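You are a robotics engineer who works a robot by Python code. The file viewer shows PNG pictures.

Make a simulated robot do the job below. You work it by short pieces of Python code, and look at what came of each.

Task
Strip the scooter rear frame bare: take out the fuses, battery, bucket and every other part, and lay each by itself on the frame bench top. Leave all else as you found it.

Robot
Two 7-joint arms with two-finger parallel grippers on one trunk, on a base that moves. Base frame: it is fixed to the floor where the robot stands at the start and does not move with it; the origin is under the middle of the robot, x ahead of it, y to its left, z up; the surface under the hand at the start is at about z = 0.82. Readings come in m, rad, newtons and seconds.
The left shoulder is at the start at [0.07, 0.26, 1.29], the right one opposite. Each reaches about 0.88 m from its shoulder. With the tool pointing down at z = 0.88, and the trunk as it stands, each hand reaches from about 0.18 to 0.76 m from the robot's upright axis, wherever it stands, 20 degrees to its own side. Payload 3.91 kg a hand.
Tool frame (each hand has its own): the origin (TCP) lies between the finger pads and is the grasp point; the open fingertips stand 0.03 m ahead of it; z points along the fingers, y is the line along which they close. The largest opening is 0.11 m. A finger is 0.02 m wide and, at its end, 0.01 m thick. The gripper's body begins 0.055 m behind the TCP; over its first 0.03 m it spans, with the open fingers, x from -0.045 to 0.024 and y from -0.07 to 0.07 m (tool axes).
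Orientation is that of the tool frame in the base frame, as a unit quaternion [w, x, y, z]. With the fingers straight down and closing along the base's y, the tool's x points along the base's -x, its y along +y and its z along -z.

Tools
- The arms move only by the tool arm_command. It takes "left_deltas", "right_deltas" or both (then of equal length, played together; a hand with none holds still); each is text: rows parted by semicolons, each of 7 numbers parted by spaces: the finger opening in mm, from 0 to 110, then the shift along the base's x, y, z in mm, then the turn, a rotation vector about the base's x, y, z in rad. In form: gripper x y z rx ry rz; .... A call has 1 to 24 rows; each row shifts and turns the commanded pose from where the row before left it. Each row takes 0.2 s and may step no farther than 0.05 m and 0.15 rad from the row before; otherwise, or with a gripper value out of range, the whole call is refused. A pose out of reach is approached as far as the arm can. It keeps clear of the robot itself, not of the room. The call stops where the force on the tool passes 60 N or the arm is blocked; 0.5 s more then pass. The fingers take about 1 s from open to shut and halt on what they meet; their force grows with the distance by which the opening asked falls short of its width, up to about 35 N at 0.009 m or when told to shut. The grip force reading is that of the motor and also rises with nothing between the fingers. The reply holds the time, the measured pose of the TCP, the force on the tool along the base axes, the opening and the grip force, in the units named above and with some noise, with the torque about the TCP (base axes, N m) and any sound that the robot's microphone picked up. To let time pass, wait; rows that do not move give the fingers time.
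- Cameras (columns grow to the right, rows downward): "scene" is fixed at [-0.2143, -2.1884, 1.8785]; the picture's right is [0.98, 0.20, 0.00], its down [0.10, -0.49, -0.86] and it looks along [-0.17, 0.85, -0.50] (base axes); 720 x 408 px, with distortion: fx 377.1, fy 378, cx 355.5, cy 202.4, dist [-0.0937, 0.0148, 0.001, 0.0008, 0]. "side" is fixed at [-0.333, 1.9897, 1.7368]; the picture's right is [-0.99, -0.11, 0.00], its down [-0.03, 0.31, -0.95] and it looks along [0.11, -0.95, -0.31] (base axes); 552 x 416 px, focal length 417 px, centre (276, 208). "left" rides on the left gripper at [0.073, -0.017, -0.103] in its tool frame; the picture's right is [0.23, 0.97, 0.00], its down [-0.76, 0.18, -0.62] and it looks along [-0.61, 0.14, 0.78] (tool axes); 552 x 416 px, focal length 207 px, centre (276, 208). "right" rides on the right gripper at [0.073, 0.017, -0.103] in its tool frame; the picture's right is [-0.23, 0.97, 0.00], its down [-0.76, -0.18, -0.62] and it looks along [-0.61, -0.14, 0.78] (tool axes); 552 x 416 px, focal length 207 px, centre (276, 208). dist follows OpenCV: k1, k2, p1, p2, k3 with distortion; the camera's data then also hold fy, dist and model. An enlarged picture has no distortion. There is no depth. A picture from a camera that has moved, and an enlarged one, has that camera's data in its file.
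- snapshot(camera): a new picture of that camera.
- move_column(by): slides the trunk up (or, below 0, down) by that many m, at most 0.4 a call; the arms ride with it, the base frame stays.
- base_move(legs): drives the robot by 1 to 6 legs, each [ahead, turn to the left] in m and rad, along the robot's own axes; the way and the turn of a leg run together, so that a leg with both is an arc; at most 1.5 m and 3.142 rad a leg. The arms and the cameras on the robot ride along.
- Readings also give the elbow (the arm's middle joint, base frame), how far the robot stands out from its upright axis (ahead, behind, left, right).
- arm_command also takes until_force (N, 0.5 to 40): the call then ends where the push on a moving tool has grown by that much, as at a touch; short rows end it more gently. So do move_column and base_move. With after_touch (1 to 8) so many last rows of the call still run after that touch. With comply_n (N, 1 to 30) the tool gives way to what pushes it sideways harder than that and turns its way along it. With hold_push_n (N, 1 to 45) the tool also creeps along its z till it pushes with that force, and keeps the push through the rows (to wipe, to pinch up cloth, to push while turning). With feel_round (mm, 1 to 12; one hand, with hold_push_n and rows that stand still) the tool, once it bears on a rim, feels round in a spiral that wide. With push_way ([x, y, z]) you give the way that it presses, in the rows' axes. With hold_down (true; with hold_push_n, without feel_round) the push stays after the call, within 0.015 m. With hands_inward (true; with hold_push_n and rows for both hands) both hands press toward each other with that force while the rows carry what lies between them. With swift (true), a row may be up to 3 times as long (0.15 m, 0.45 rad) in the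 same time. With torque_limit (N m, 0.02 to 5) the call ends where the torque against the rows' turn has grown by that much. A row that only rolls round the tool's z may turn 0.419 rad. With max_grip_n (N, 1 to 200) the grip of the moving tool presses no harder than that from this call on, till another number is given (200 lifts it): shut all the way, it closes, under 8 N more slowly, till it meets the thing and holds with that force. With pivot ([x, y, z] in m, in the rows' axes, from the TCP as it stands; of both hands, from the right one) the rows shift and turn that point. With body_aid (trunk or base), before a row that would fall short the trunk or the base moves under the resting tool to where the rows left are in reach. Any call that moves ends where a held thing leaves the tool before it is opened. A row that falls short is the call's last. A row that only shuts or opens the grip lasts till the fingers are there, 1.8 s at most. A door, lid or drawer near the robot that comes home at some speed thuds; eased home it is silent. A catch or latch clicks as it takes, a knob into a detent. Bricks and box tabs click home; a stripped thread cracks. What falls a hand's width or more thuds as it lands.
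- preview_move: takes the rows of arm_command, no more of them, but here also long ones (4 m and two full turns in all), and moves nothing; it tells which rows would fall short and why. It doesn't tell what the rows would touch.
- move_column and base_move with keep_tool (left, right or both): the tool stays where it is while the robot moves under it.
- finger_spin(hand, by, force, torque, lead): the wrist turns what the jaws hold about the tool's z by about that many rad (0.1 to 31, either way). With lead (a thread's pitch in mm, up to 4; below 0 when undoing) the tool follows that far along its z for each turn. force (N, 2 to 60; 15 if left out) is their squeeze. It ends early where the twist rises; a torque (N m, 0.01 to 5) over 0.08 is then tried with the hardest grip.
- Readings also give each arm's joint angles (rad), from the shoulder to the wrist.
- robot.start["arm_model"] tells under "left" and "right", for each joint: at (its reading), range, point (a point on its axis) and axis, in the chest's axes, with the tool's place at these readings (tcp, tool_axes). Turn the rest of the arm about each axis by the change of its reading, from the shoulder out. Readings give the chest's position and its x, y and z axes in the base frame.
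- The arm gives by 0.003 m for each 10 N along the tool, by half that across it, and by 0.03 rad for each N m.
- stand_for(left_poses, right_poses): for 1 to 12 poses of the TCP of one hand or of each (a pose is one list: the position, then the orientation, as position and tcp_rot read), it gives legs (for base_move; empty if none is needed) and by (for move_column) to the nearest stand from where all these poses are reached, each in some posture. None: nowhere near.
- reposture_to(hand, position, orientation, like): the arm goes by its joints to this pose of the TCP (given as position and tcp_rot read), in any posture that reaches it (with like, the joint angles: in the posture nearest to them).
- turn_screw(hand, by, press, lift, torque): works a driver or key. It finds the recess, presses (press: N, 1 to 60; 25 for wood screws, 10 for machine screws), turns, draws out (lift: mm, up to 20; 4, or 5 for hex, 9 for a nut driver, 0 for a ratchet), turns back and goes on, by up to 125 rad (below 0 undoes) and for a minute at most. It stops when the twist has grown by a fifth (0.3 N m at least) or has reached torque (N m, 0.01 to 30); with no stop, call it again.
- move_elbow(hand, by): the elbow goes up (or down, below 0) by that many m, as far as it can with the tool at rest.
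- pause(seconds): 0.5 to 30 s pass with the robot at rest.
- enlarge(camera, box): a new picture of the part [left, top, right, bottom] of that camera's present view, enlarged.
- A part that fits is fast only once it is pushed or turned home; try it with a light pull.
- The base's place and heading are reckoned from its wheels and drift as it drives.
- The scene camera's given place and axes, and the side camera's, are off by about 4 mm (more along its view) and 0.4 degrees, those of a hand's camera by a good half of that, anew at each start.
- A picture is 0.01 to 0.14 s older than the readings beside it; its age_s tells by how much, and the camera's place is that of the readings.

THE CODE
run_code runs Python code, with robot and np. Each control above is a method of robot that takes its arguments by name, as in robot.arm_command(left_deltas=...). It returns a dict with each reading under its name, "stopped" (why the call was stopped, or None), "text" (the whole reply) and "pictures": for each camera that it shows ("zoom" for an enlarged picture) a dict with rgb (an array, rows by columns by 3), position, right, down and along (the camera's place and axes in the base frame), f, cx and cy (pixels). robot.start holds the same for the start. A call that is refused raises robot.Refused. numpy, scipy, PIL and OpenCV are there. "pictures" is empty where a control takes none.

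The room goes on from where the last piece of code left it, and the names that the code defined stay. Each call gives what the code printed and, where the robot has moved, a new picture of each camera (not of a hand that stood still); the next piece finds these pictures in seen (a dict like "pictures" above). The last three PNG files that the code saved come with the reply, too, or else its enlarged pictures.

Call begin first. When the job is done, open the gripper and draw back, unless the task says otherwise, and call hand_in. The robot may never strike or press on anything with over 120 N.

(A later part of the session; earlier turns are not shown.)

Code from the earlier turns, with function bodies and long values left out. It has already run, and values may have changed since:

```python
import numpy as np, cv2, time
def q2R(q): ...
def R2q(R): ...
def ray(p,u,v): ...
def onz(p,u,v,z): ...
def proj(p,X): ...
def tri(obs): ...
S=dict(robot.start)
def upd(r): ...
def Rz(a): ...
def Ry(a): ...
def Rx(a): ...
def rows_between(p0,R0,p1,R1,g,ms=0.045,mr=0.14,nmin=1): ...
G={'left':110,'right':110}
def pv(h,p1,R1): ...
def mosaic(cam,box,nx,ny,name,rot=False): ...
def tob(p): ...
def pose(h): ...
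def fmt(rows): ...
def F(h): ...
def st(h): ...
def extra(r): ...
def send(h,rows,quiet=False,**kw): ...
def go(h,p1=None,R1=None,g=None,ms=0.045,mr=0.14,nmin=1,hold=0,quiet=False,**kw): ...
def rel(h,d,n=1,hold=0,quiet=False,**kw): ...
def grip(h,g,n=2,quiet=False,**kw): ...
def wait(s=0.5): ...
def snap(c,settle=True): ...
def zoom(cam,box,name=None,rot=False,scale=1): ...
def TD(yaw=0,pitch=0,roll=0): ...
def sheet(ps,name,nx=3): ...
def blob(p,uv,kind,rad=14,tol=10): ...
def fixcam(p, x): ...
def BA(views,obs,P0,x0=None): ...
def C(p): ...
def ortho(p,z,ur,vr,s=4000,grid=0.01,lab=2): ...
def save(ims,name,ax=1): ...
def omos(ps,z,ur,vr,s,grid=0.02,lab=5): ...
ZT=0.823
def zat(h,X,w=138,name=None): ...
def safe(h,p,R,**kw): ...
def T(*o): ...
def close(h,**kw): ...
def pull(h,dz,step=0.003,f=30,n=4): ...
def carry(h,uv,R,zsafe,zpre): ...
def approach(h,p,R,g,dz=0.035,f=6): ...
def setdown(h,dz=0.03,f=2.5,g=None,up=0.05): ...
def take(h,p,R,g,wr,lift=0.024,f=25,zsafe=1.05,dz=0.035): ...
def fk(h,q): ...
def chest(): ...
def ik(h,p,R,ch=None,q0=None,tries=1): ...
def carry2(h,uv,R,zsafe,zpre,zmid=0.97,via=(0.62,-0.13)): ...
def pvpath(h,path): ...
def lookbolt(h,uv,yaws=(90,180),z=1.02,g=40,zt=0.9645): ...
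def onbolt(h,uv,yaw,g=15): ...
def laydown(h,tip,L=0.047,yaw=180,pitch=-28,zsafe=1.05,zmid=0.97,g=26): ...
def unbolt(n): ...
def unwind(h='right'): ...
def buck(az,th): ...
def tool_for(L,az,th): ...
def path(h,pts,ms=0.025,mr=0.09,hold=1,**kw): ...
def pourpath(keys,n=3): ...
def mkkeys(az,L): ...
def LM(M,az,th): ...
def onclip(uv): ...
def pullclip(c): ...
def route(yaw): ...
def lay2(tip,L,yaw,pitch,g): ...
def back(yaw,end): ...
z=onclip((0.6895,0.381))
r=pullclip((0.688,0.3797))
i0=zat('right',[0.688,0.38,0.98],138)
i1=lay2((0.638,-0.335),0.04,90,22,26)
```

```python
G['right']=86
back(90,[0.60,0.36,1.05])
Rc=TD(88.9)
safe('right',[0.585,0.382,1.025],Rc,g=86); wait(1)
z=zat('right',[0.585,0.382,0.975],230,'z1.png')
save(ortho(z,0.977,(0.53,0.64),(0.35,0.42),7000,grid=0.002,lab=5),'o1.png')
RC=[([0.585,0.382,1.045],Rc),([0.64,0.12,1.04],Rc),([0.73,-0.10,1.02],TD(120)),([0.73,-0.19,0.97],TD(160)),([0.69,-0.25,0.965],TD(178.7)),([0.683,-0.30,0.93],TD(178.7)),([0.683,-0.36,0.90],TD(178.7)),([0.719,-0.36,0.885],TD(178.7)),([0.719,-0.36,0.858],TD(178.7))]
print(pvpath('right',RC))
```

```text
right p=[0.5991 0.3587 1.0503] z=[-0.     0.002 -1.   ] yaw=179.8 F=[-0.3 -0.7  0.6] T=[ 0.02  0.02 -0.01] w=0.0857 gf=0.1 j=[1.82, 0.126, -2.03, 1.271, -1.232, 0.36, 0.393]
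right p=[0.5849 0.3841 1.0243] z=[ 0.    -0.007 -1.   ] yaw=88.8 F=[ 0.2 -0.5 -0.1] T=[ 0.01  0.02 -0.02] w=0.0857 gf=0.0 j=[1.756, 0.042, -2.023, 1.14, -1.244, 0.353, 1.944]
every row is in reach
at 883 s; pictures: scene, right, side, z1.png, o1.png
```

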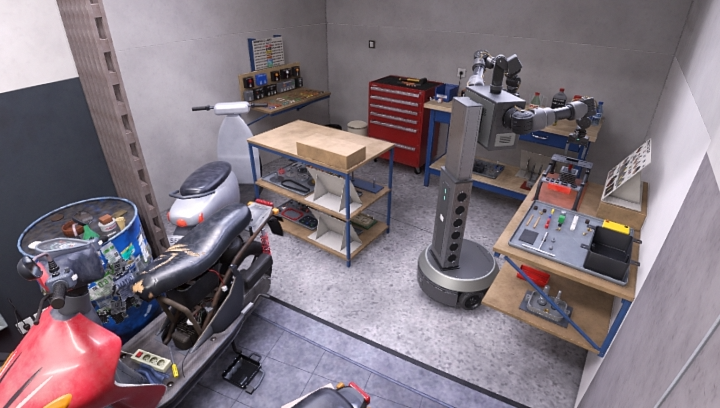

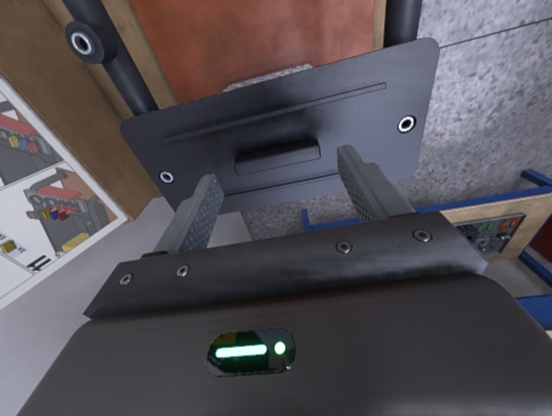

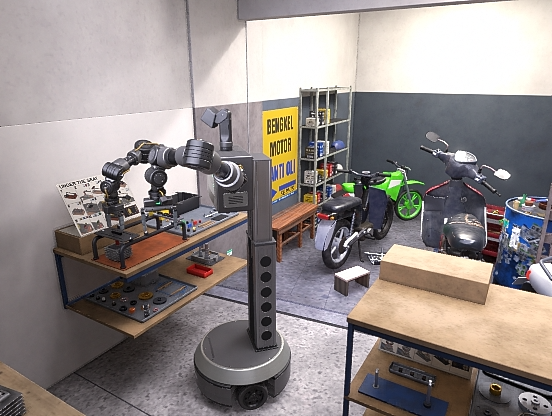

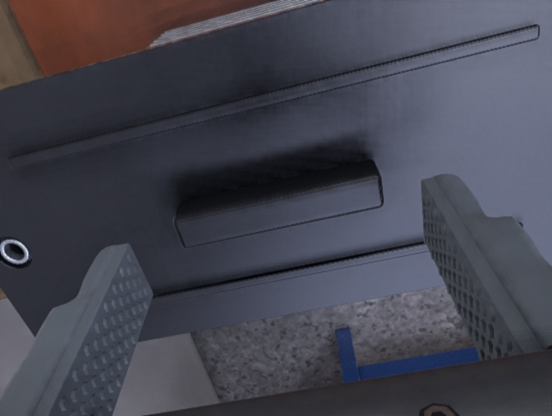

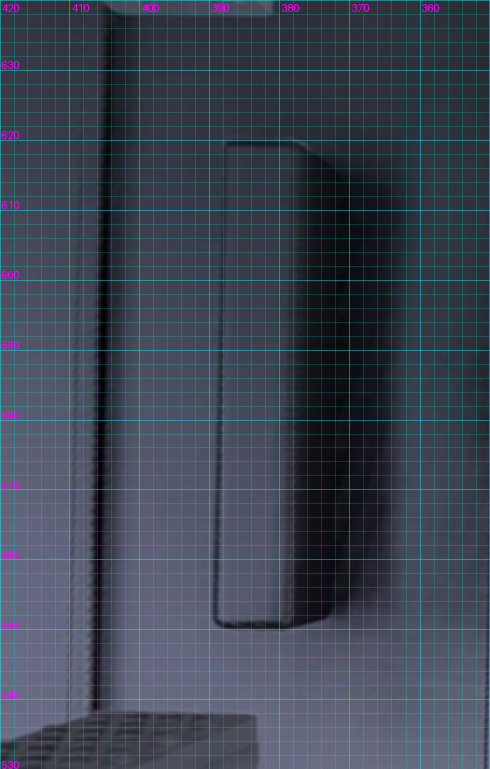

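```python
r=go('right',[0.585,0.3825,0.9958],Rc,ms=0.004,until_force=3); wait(0.5)
close('right')
r=pull('right',0.024,step=0.002,f=15); wait(0.5); print(st('right'))
zoom('side',[90,200,170,260],'z2.png');
```

```text
right p=[0.5859 0.3814 0.9941] z=[-0.001  0.006 -1.   ] yaw=88.8 F=[-0.5  0.6 -0.2] T=[-0.02 -0.05  0.  ] w=0.0857 gf=0.2 j=[1.7, 0.052, -2.023, 1.145, -1.206, 0.297, 1.95]
right p=[0.5853 0.3817 0.9936] z=[-0.001  0.006 -1.   ] yaw=88.8 F=[ 0.7 -0.3  0.9] T=[-0.01 -0.03  0.  ] w=0.0692 gf=34.6 j=[1.7, 0.052, -2.023, 1.143, -1.206, 0.297, 1.95]
right p=[0.5863 0.38   1.0008] z=[-0.001  0.006 -1.   ] yaw=88.8 F=[ 0.1  0.  -1. ] T=[-0.02  0.01 -0.02] w=0.0692 gf=35.3 j=[1.712, 0.059, -2.016, 1.152, -1.218, 0.302, 1.948]
right p=[0.5852 0.3815 1.0109] z=[-0.001  0.006 -1.   ] yaw=88.8 F=[ 0.7  0.6 -0.8] T=[-0.02  0.02 -0.04] w=0.0692 gf=34.4 j=[1.726, 0.059, -2.009, 1.157, -1.23, 0.309, 1.95]
right p=[0.5855 0.381  1.018 ] z=[-0.001  0.006 -1.   ] yaw=88.8 F=[-0.4 -0.1 -2.1] T=[ 0.01  0.02 -0.01] w=0.0692 gf=35.3 j=[1.738, 0.063, -2.002, 1.162, -1.241, 0.316, 1.95]
right p=[0.5854 0.3809 1.0181] z=[-0.001  0.006 -1.   ] yaw=88.8 F=[-0.5  0.1 -0.5] T=[ 0.    0.01 -0.01] w=0.0692 gf=35.4 j=[1.738, 0.063, -2.002, 1.162, -1.241, 0.316, 1.95]
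at 891 s; pictures: scene, right, side, z2.png
```

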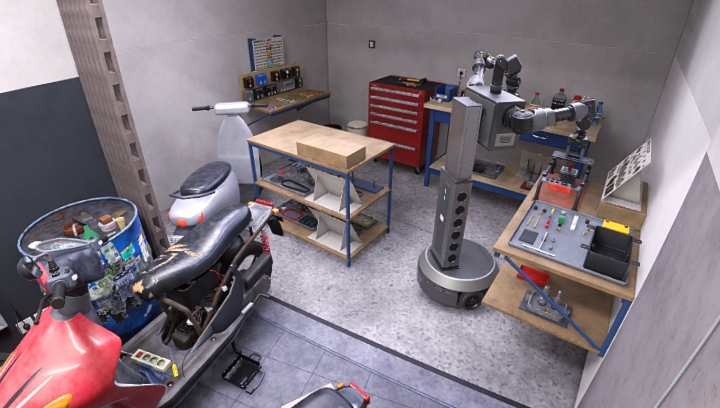

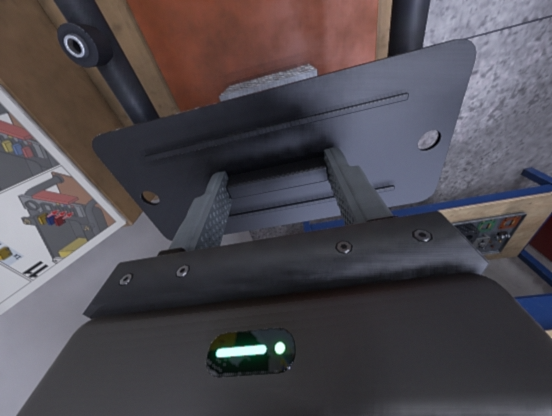

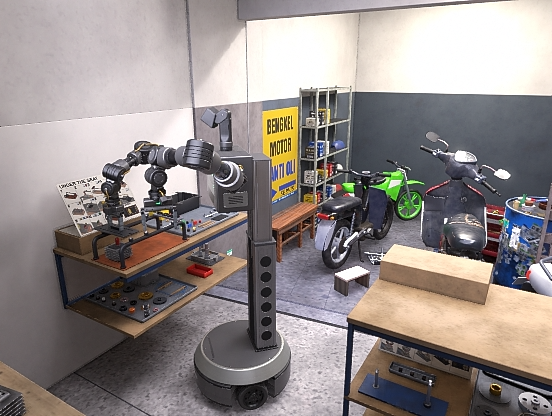

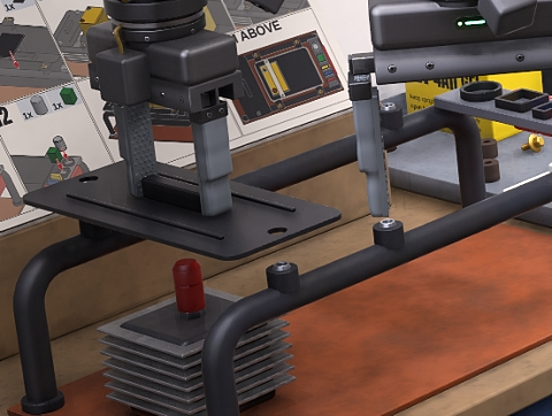

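```python
r=path('right',RC[:5],ms=0.025,mr=0.08); wait(0.5)
r=path('right',RC[5:7],ms=0.012,until_force=4); wait(0.7)
c5=snap('right')
zoom('scene',[520,190,650,290],'z1.png')
save([ortho(c5,z,(0.60,0.84),(-0.53,-0.20),2500) for z in (0.823,0.869)],'o1.png')
```

```text
right p=[ 0.6901 -0.2494  0.9647] z=[ 0.  0. -1.] yaw=178.8 F=[ 0.1 -0.3 -1.4] T=[0.02 0.03 0.04] w=0.0692 gf=34.6 j=[1.51, 1.819, -1.794, 2.051, -1.312, -0.117, -0.52]
right p=[ 0.6849 -0.359   0.9003] z=[ 0.    -0.002 -1.   ] yaw=178.6 F=[ 0.2  0.3 -2. ] T=[0. 0. 0.] w=0.0692 gf=34.6 j=[1.4, 1.932, -2.039, 1.792, -0.946, -0.072, -0.913]
at 907 s; pictures: scene, right, side, z1.png, o1.png
```

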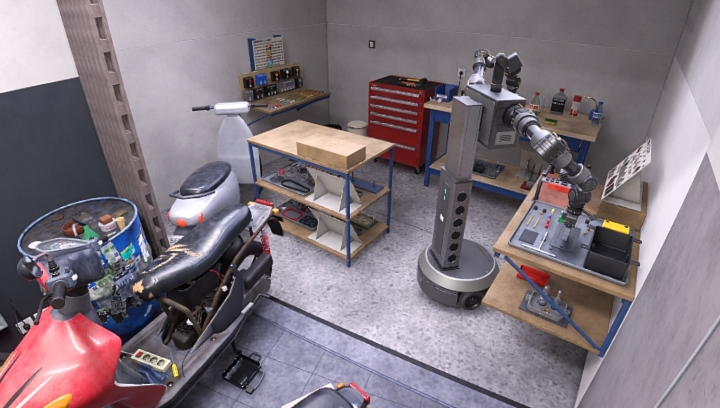

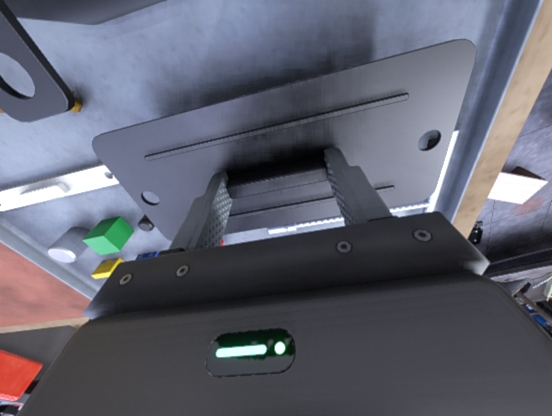

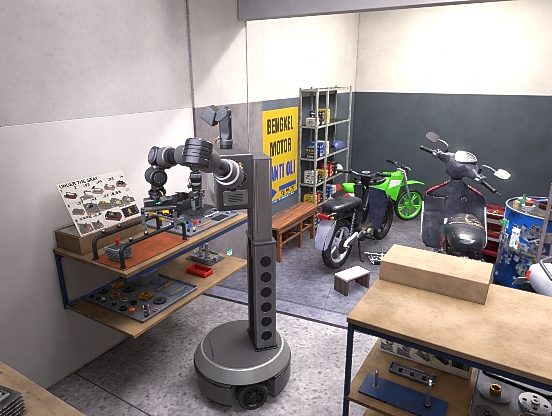

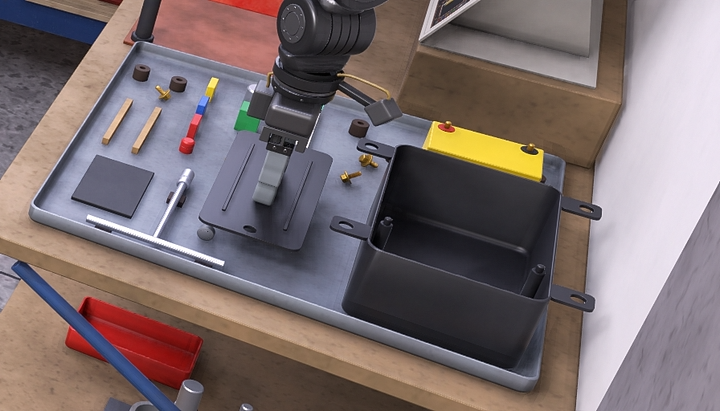

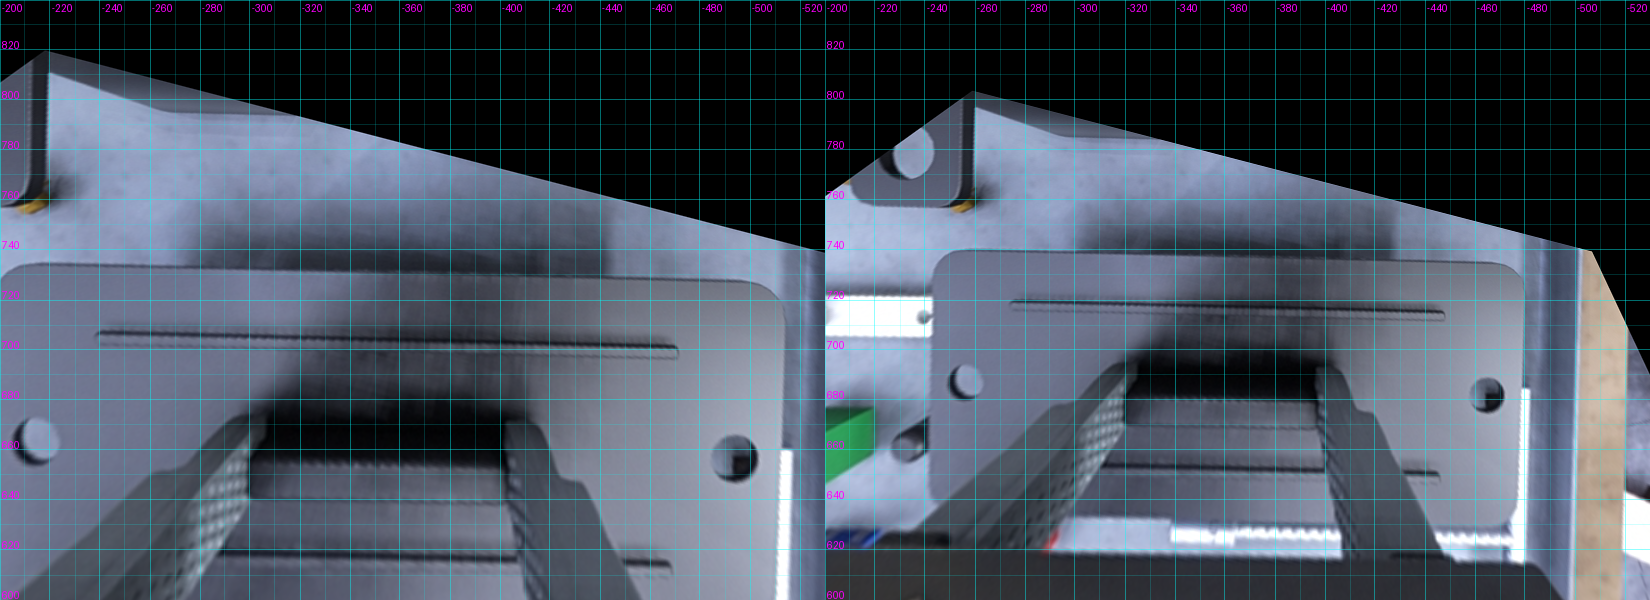

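```python
r=go('right',[0.72,-0.359,0.888],TD(178.7),ms=0.005,until_force=3); assert not r['stopped']; wait(0.7)
r=go('right',[0.72,-0.359,0.874],TD(178.7),ms=0.003,until_force=3); wait(0.5)
setdown('right',dz=0.026,g=82,up=0.05)
c6=snap('right')
zoom('scene',[520,190,650,290],'z1.png')
save(ortho(c6,0.827,(0.58,0.84),(-0.53,-0.19),3000),'o1.png')
```

```text
right p=[ 0.7216 -0.361   0.8845] z=[ 0.  0. -1.] yaw=178.6 F=[ 0.3 -0.1 -1.7] T=[ 0.03 -0.02 -0.02] w=0.0692 gf=35.2 j=[1.398, 1.834, -2.073, 1.644, -0.901, 0.0, -0.939]
right p=[ 0.7184 -0.3602  0.875 ] z=[ 0.    -0.002 -1.   ] yaw=179.0 F=[-0.1  0.4 -1.4] T=[-0.   -0.02 -0.03] w=0.0692 gf=34.7 j=[1.389, 1.824, -2.096, 1.646, -0.867, -0.003, -0.935]
  >> stopped in row 10 (right hand): the force on the tool changed by as much as was asked; the commanded pose now lies on the row's line, as far along as the tool got
STOPPED stopped in row 10 (right hand): the force on the tool changed by as much as was asked; the commanded pose now lies on the row's line, as far along as the tool got
right p=[ 0.7183 -0.3596  0.8588] z=[ 0.    -0.002 -1.   ] yaw=179.0 F=[ 0.6 -0.1 -1.1] T=[ 0.01 -0.02  0.01] w=0.0692 gf=34.4 j=[1.377, 1.787, -2.159, 1.621, -0.792, 0.005, -0.922]
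right p=[ 0.7165 -0.359   0.9095] z=[ 0.004  0.001 -1.   ] yaw=178.9 F=[-0.8 -0.5  0.7] T=[ 0.03 -0.01 -0.02] w=0.0823 gf=0.1 j=[1.381, 1.89, -1.936, 1.705, -1.021, -0.014, -0.941]
at 918 s; pictures: scene, right, side, z1.png, o1.png
```

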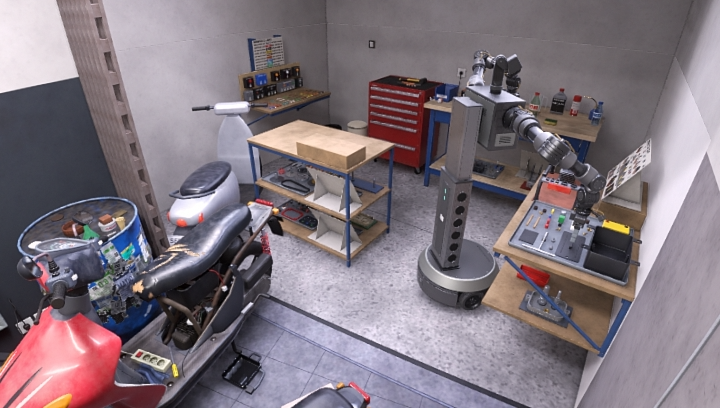

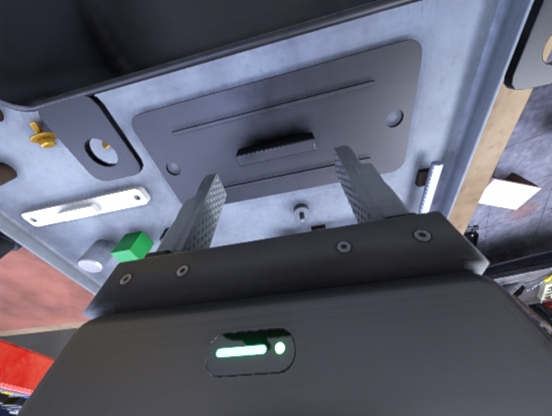

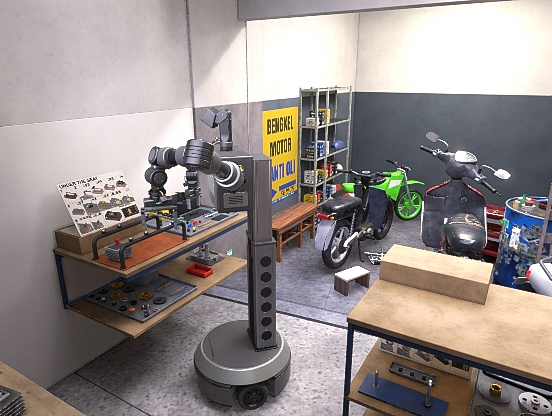

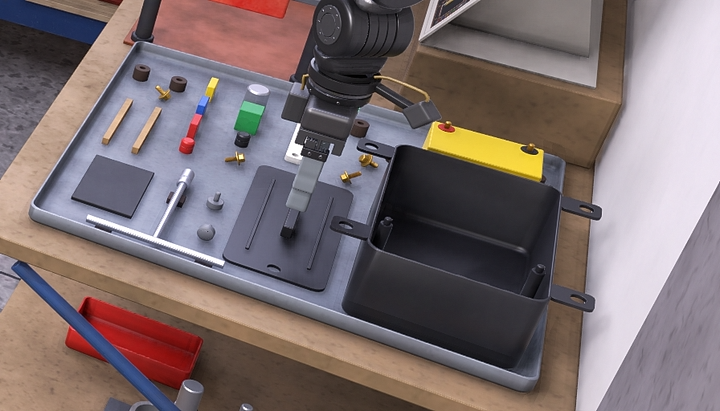

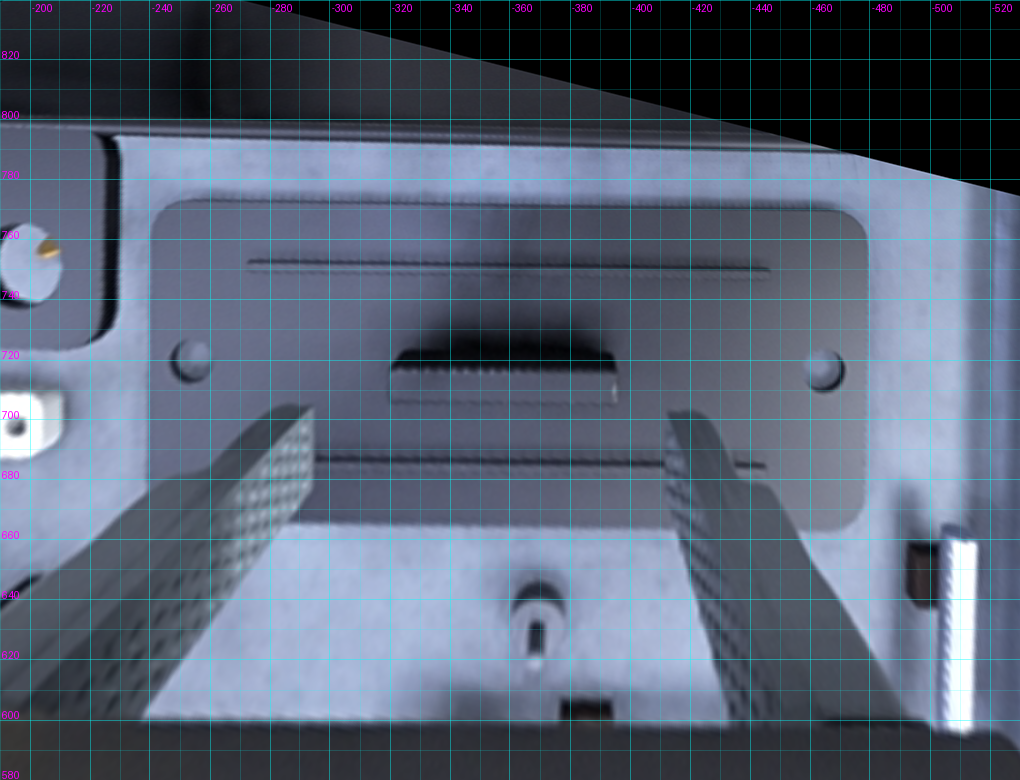

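```python
G['right']=50
P=[([0.70,-0.33,0.935],TD(180)),([0.72,-0.18,0.965],TD(170)),([0.73,-0.08,1.005],TD(150)),([0.64,0.12,1.035],TD(180)),([0.585,0.383,1.035],TD(180)),([0.585,0.383,1.01],TD(180))]
tx=pvpath('right',P); print(tx); assert 'every' in tx
path('right',P,ms=0.03,mr=0.1); wait(1)
p1=zat('right',[0.585,0.383,0.92],120)
safe('right',[0.585,0.383,1.01],TD(90)); wait(1)
p2=zat('right',[0.585,0.383,0.92],120)
sheet([p1,p2],'s.png',2)
```

```text
every row is in reach
right p=[0.5894 0.3828 1.0119] z=[ 0.  0. -1.] yaw=179.9 F=[0.9 0.2 0. ] T=[-0.03  0.02  0.02] w=0.0505 gf=0.0 j=[1.738, 0.051, -2.035, 1.143, -1.216, 0.337, 0.356]
right p=[0.5829 0.3834 1.0086] z=[ 0.002 -0.001 -1.   ] yaw=89.8 F=[ 0.3 -0.1 -0.3] T=[-0.01 -0.    0.03] w=0.0505 gf=0.0 j=[1.717, 0.049, -1.984, 1.133, -1.264, 0.302, 1.911]
at 931 s; pictures: scene, right, side, s.png
```

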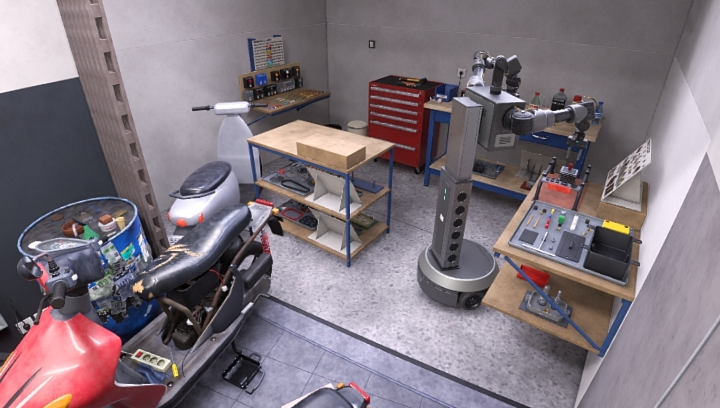

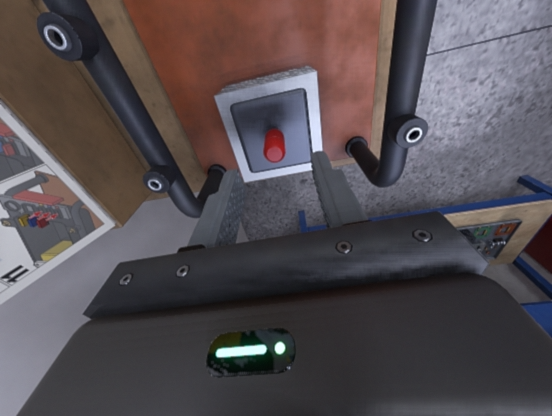

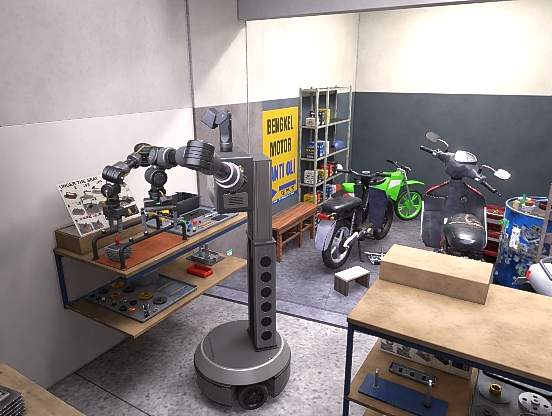

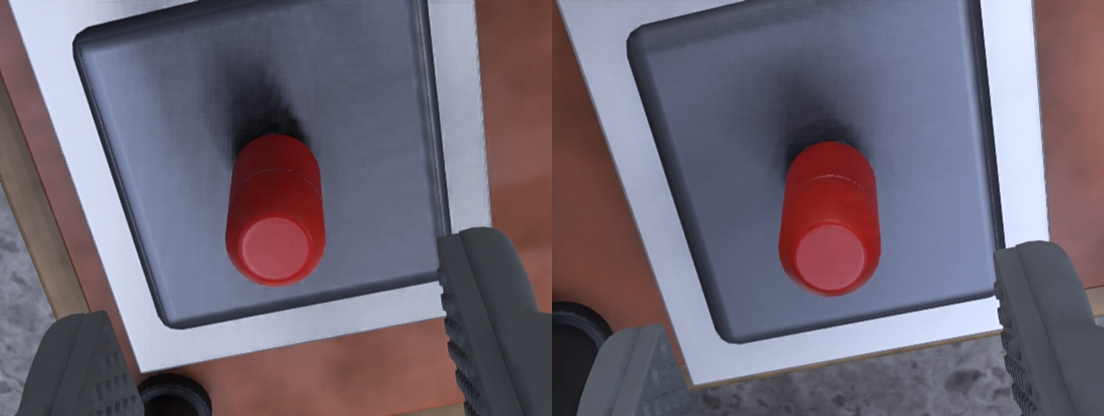

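```python
X=T((p1,275,248),(p2,278,257))
approach('right',[X[0],X[1],X[2]+0.008],TD(90),36,dz=0.045)
close('right')
r=pull('right',0.036,step=0.003,f=25)
zat('right',[X[0],X[1],X[2]],160,'z1.png'); zoom('side',[90,210,160,265],'z2.png');
```

```text
[0.5848 0.3841 0.9409] [0.8 0.8]
at right p=[0.586  0.3829 0.9506] z=[ 0.002 -0.004 -1.   ] yaw=90.1 F=[-0.7 -0.6 -0.7] T=[-0.01 -0.03 -0.03] w=0.0361 gf=0.1 j=[1.613, 0.028, -2.018, 1.052, -1.201, 0.251, 1.871]
right p=[0.586  0.3833 0.9505] z=[ 0.001 -0.003 -1.   ] yaw=90.1 F=[-2.7  1.  -0.4] T=[-0.02  0.05  0.  ] w=0.0188 gf=35.1 j=[1.611, 0.028, -2.018, 1.051, -1.201, 0.253, 1.869]
right p=[0.5851 0.3838 0.9612] z=[-0.002 -0.003 -1.   ] yaw=90.1 F=[-3.3  1.2 -0.6] T=[0.03 0.11 0.04] w=0.0188 gf=34.8 j=[1.628, 0.033, -2.005, 1.063, -1.216, 0.26, 1.873]
right p=[0.587  0.3839 0.9734] z=[ 0.002 -0.004 -1.   ] yaw=90.1 F=[-0.4  0.1 -0.1] T=[ 0.02 -0.01 -0.02] w=0.0188 gf=35.0 j=[1.651, 0.038, -1.993, 1.08, -1.236, 0.264, 1.876]
right p=[0.5873 0.3845 0.9868] z=[ 0.002 -0.004 -1.   ] yaw=90.1 F=[-0.3 -0.  -0.4] T=[-0.   -0.02  0.02] w=0.0188 gf=34.5 j=[1.67, 0.04, -1.983, 1.086, -1.255, 0.274, 1.876]
at 941 s; pictures: scene, right, side, z1.png, z2.png
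```

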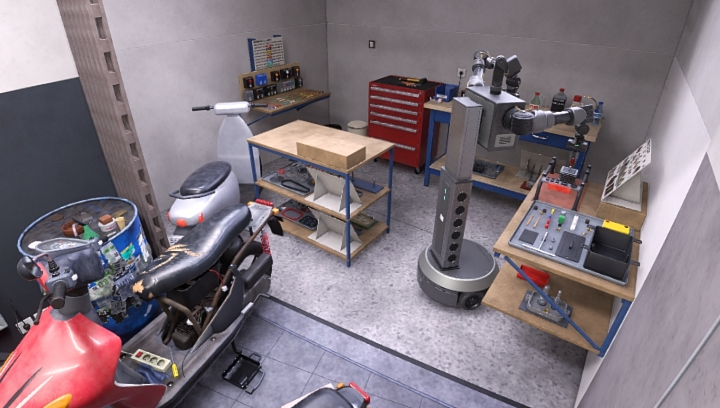

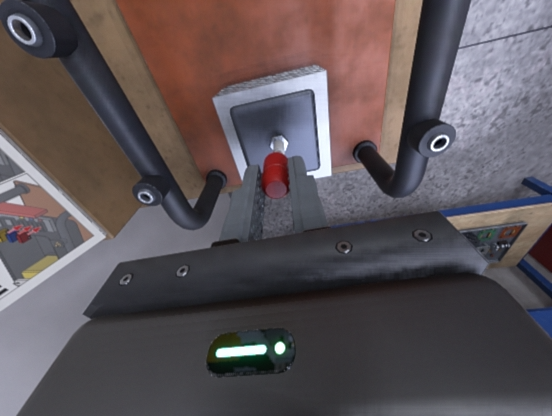

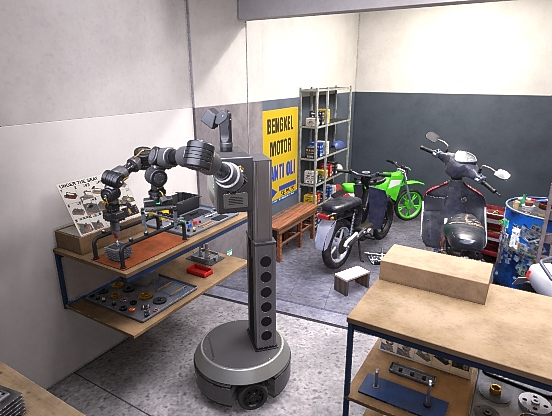

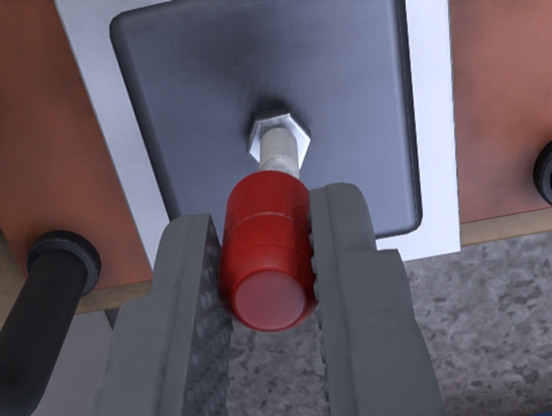

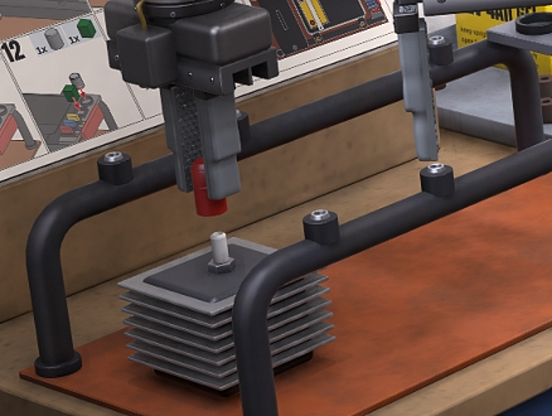

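```python
P=[([0.586,0.384,1.05],TD(90)),([0.66,0.10,1.05],TD(90)),([0.74,-0.085,1.01],TD(90)),([0.80,-0.088,0.95],TD(90)),([0.858,-0.088,0.925],TD(90))]
tx=pvpath('right',P+[([0.858,-0.088,0.865],TD(90))]); print(tx); assert 'every' in tx
path('right',P[:3],ms=0.03); wait(0.5)
r=path('right',P[3:],ms=0.01,until_force=4); wait(0.7)
g1=snap('right'); save(ortho(g1,0.823,(0.76,0.98),(-0.2,0.02),3000),'o1.png')
zoom('scene',[560,140,680,250],'z1.png');
```

```text
every row is in reach
right p=[ 0.7396 -0.0861  1.0088] z=[-0.001  0.006 -1.   ] yaw=90.2 F=[ 0.2 -1.1 -1. ] T=[ 0.    0.02 -0.02] w=0.0188 gf=35.1 j=[2.026, 1.353, -2.197, 1.974, -1.365, 0.021, 1.403]
right p=[ 0.8582 -0.0862  0.9254] z=[-0.001 -0.002 -1.   ] yaw=89.6 F=[-0.2 -0.8  0.5] T=[-0.02 -0.03 -0.01] w=0.0188 gf=35.6 j=[1.651, 1.157, -2.128, 1.337, -1.108, 0.138, 1.019]
at 954 s; pictures: scene, right, side, o1.png, z1.png
```

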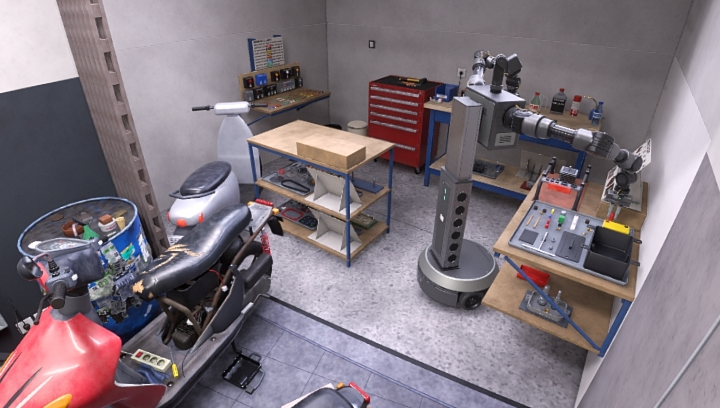

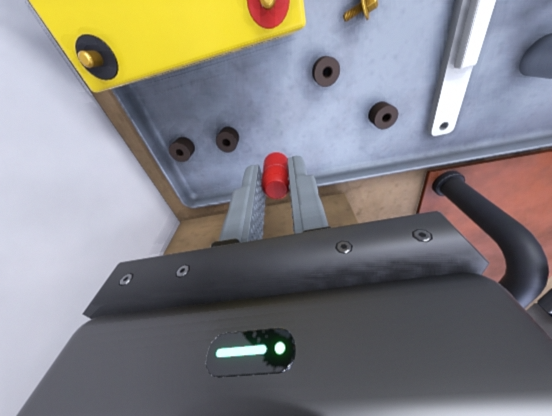

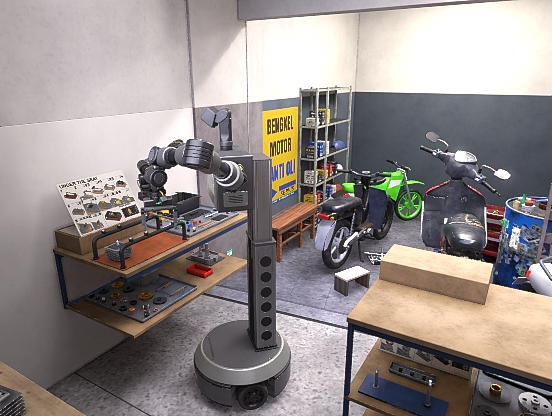

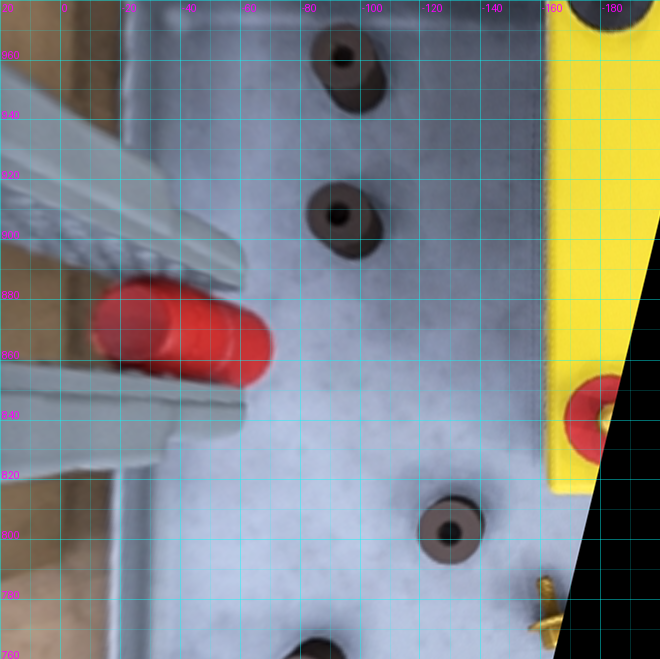

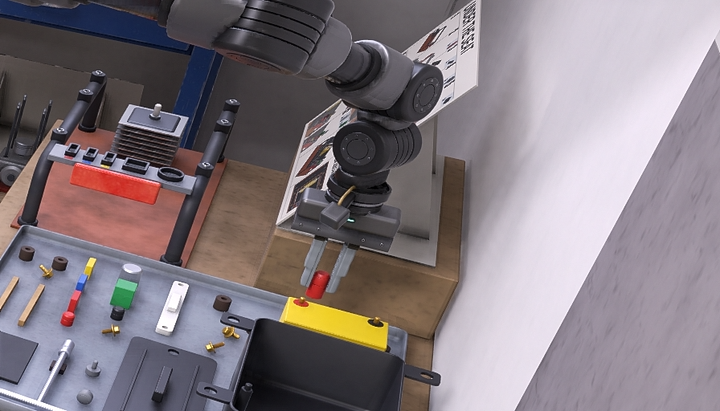

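```python
r=go('right',[0.856,-0.086,0.886],TD(90),ms=0.004,until_force=3); assert not r['stopped']; wait(0.5)
setdown('right',dz=0.03,g=32,up=0.06)
g2=snap('right')
G['right']=110
safe('right',[0.78,-0.10,1.02],TD(90),quiet=True); wait(1); f1=snap('right')
safe('right',[0.68,-0.10,1.0],TD(180),quiet=True); wait(1); f2=snap('right')
save([g2['rgb'],f1['rgb'],f2['rgb']],'s.png')
```

```text
right p=[ 0.8542 -0.0871  0.8882] z=[ 0.002 -0.004 -1.   ] yaw=90.1 F=[0.3 0.1 1.1] T=[ 0.02  0.01 -0.01] w=0.0188 gf=35.1 j=[1.543, 1.127, -2.121, 1.292, -1.012, 0.136, 1.016]
  >> stopped in row 12 (right hand): the force on the tool changed by as much as was asked; the commanded pose now lies on the row's line, as far along as the tool got
STOPPED stopped in row 12 (right hand): the force on the tool changed by as much as was asked; the commanded pose now lies on the row's line, as far along as the tool got
right p=[ 0.8558 -0.0881  0.8693] z=[ 0.003 -0.002 -1.   ] yaw=90.1 F=[-0.3 -0.  -0.1] T=[-0.03 -0.01  0.  ] w=0.0188 gf=34.8 j=[1.485, 1.108, -2.117, 1.253, -0.963, 0.145, 1.011]
right p=[ 0.8565 -0.0857  0.9285] z=[ 0.003 -0.002 -1.   ] yaw=90.1 F=[-0.9  0.3 -0.3] T=[ 0.01 -0.03 -0.01] w=0.0321 gf=0.1 j=[1.628, 1.168, -2.079, 1.34, -1.133, 0.12, 1.004]
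at 970 s; pictures: scene, right, side, s.png
```

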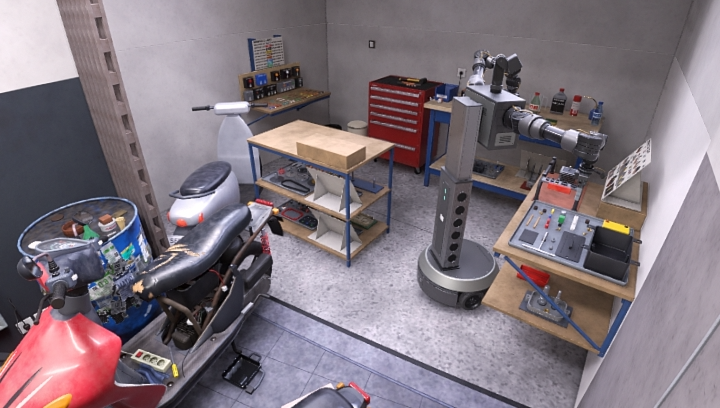

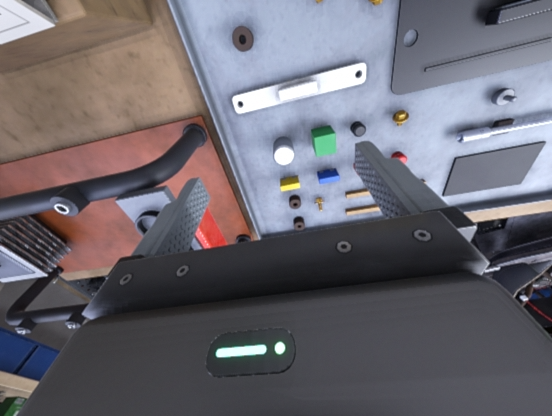

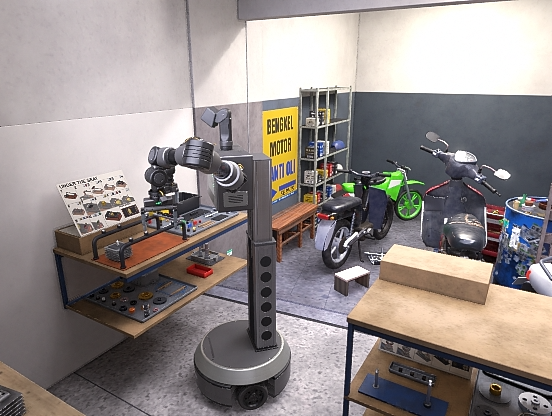

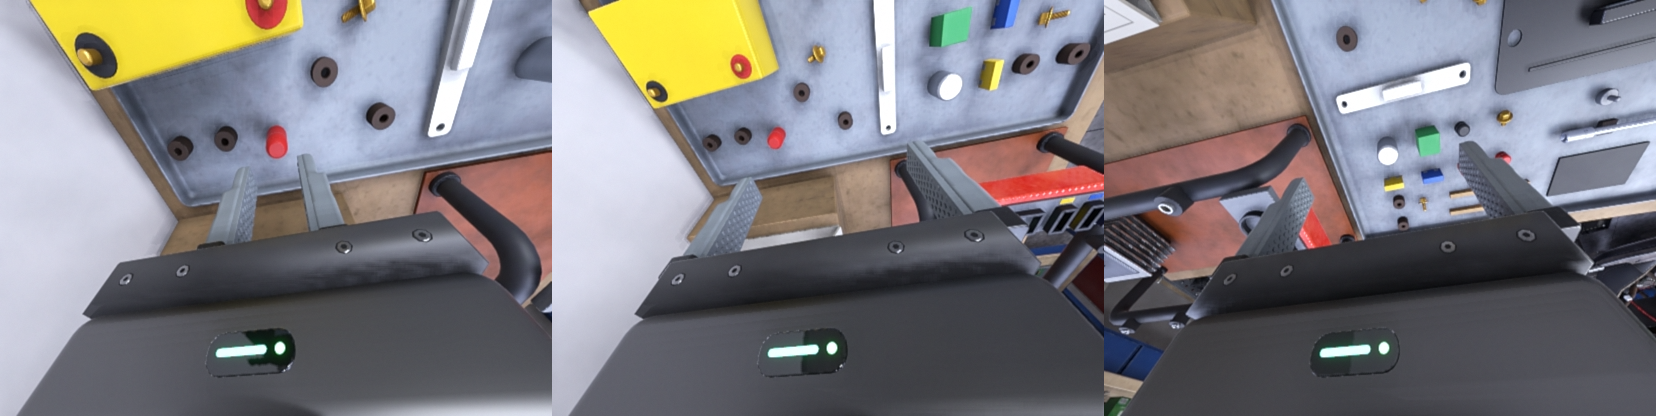

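```python
P=[([0.68,0.0,1.07],TD(170)),([0.58,0.20,1.14],TD(150))]
tx=pvpath('right',P); print(tx); assert 'every' in tx
path('right',P,ms=0.035); wait(0.5)
ff=snap('right')
r=upd(robot.base_move(legs=[[-0.2,0]])); extra(r)
a=zoom('scene',[500,175,660,300]); wait(8); b=zoom('scene',[500,175,660,300])
print('change',np.percentile(np.abs(cv2.GaussianBlur(a['rgb'].astype(np.float32),(5,5),0)-cv2.GaussianBlur(b['rgb'].astype(np.float32),(5,5),0)),[50,99,99.99]))
print(st('right'));print(st('left'))
mosaic('scene',[500,150,660,300],2,2,'z1.png'); zoom('side',[80,190,230,285],'z2.png',scale=1.6); save(ff['rgb'],'s.png')
```

```text
every row is in reach
right p=[0.5817 0.2022 1.1406] z=[ 0.     0.006 -1.   ] yaw=149.9 F=[-0.8  0.2  0.6] T=[ 0.02  0.03 -0.01] w=0.1096 gf=0.2 j=[2.107, 0.513, -1.983, 2.007, -1.251, 0.36, 1.22]
change [ 0.3438  3.4727 12.1304]
right p=[0.4451 0.058  1.1406] z=[-0.002  0.004 -1.   ] yaw=150.0 F=[-0.3 -0.8 -0.9] T=[-0.03 -0.    0.  ] w=0.1096 gf=0.1 j=[2.107, 0.515, -1.983, 2.007, -1.25, 0.36, 1.22]
left p=[-0.0305  0.3976  1.1613] z=[-0.001  0.006 -1.   ] yaw=-42.7 F=[0.  0.4 0.1] T=[-0.01  0.   -0.01] w=0.1102 gf=0.1 j=[2.407, 0.942, -2.208, 2.278, -1.332, 0.393, 1.246]
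at 984 s; pictures: scene, right, left, side, z1.png, z2.png, s.png
```

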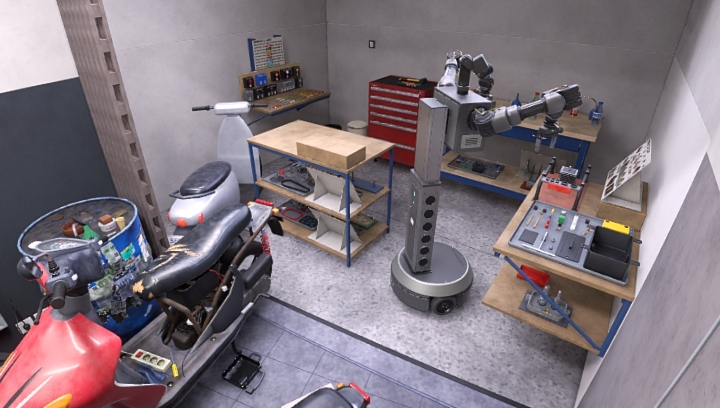

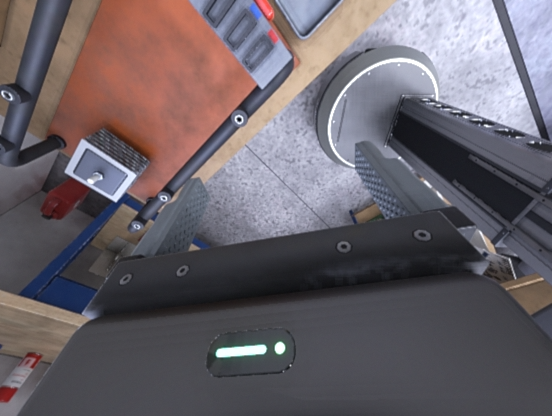

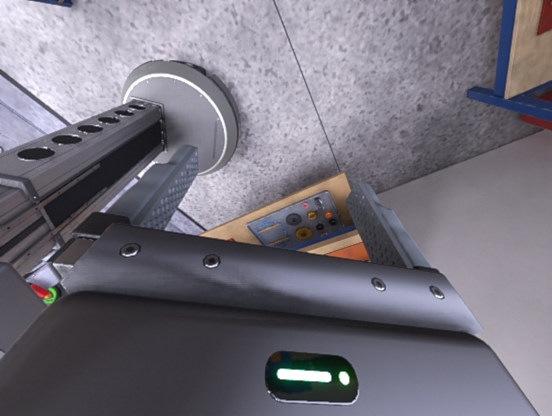

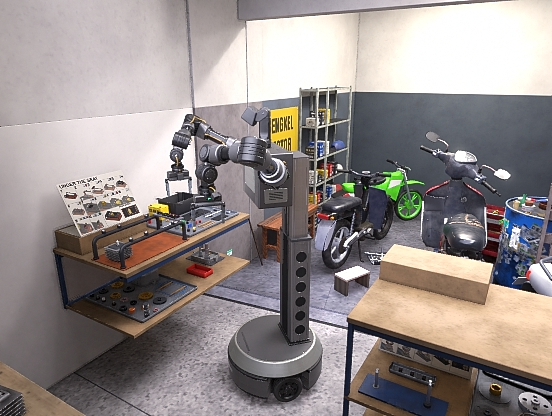

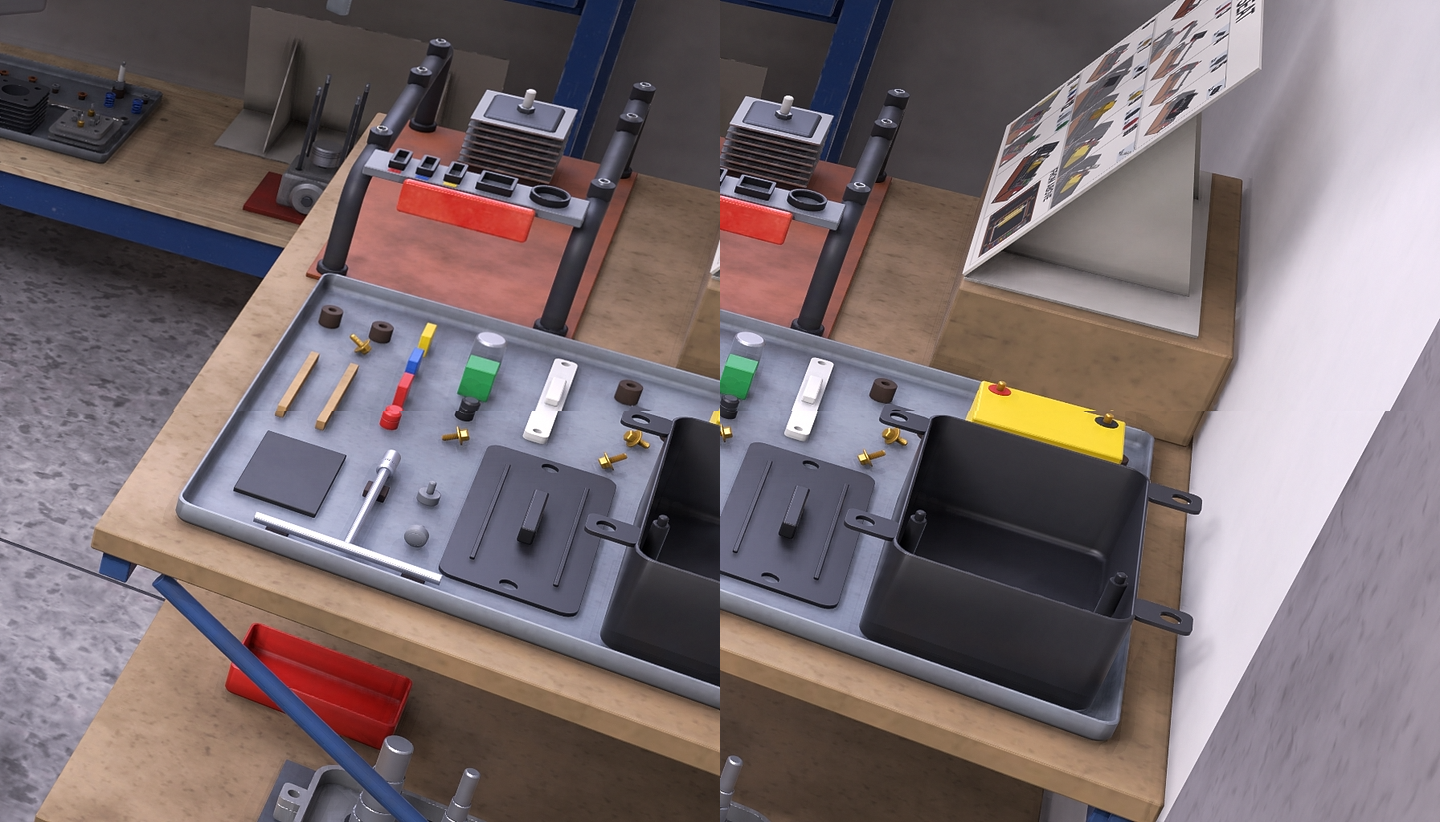

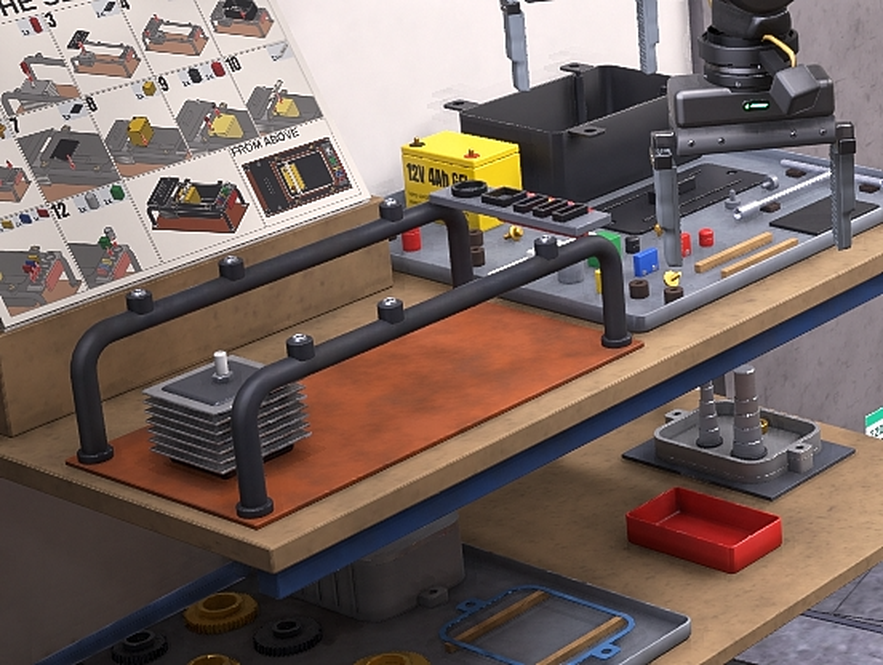

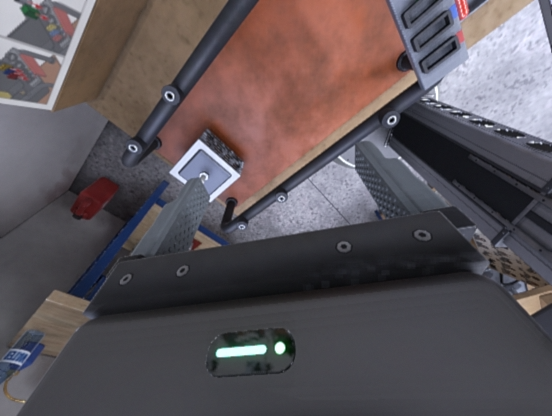

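Request:
hand_in()

```text
Handed in.
```

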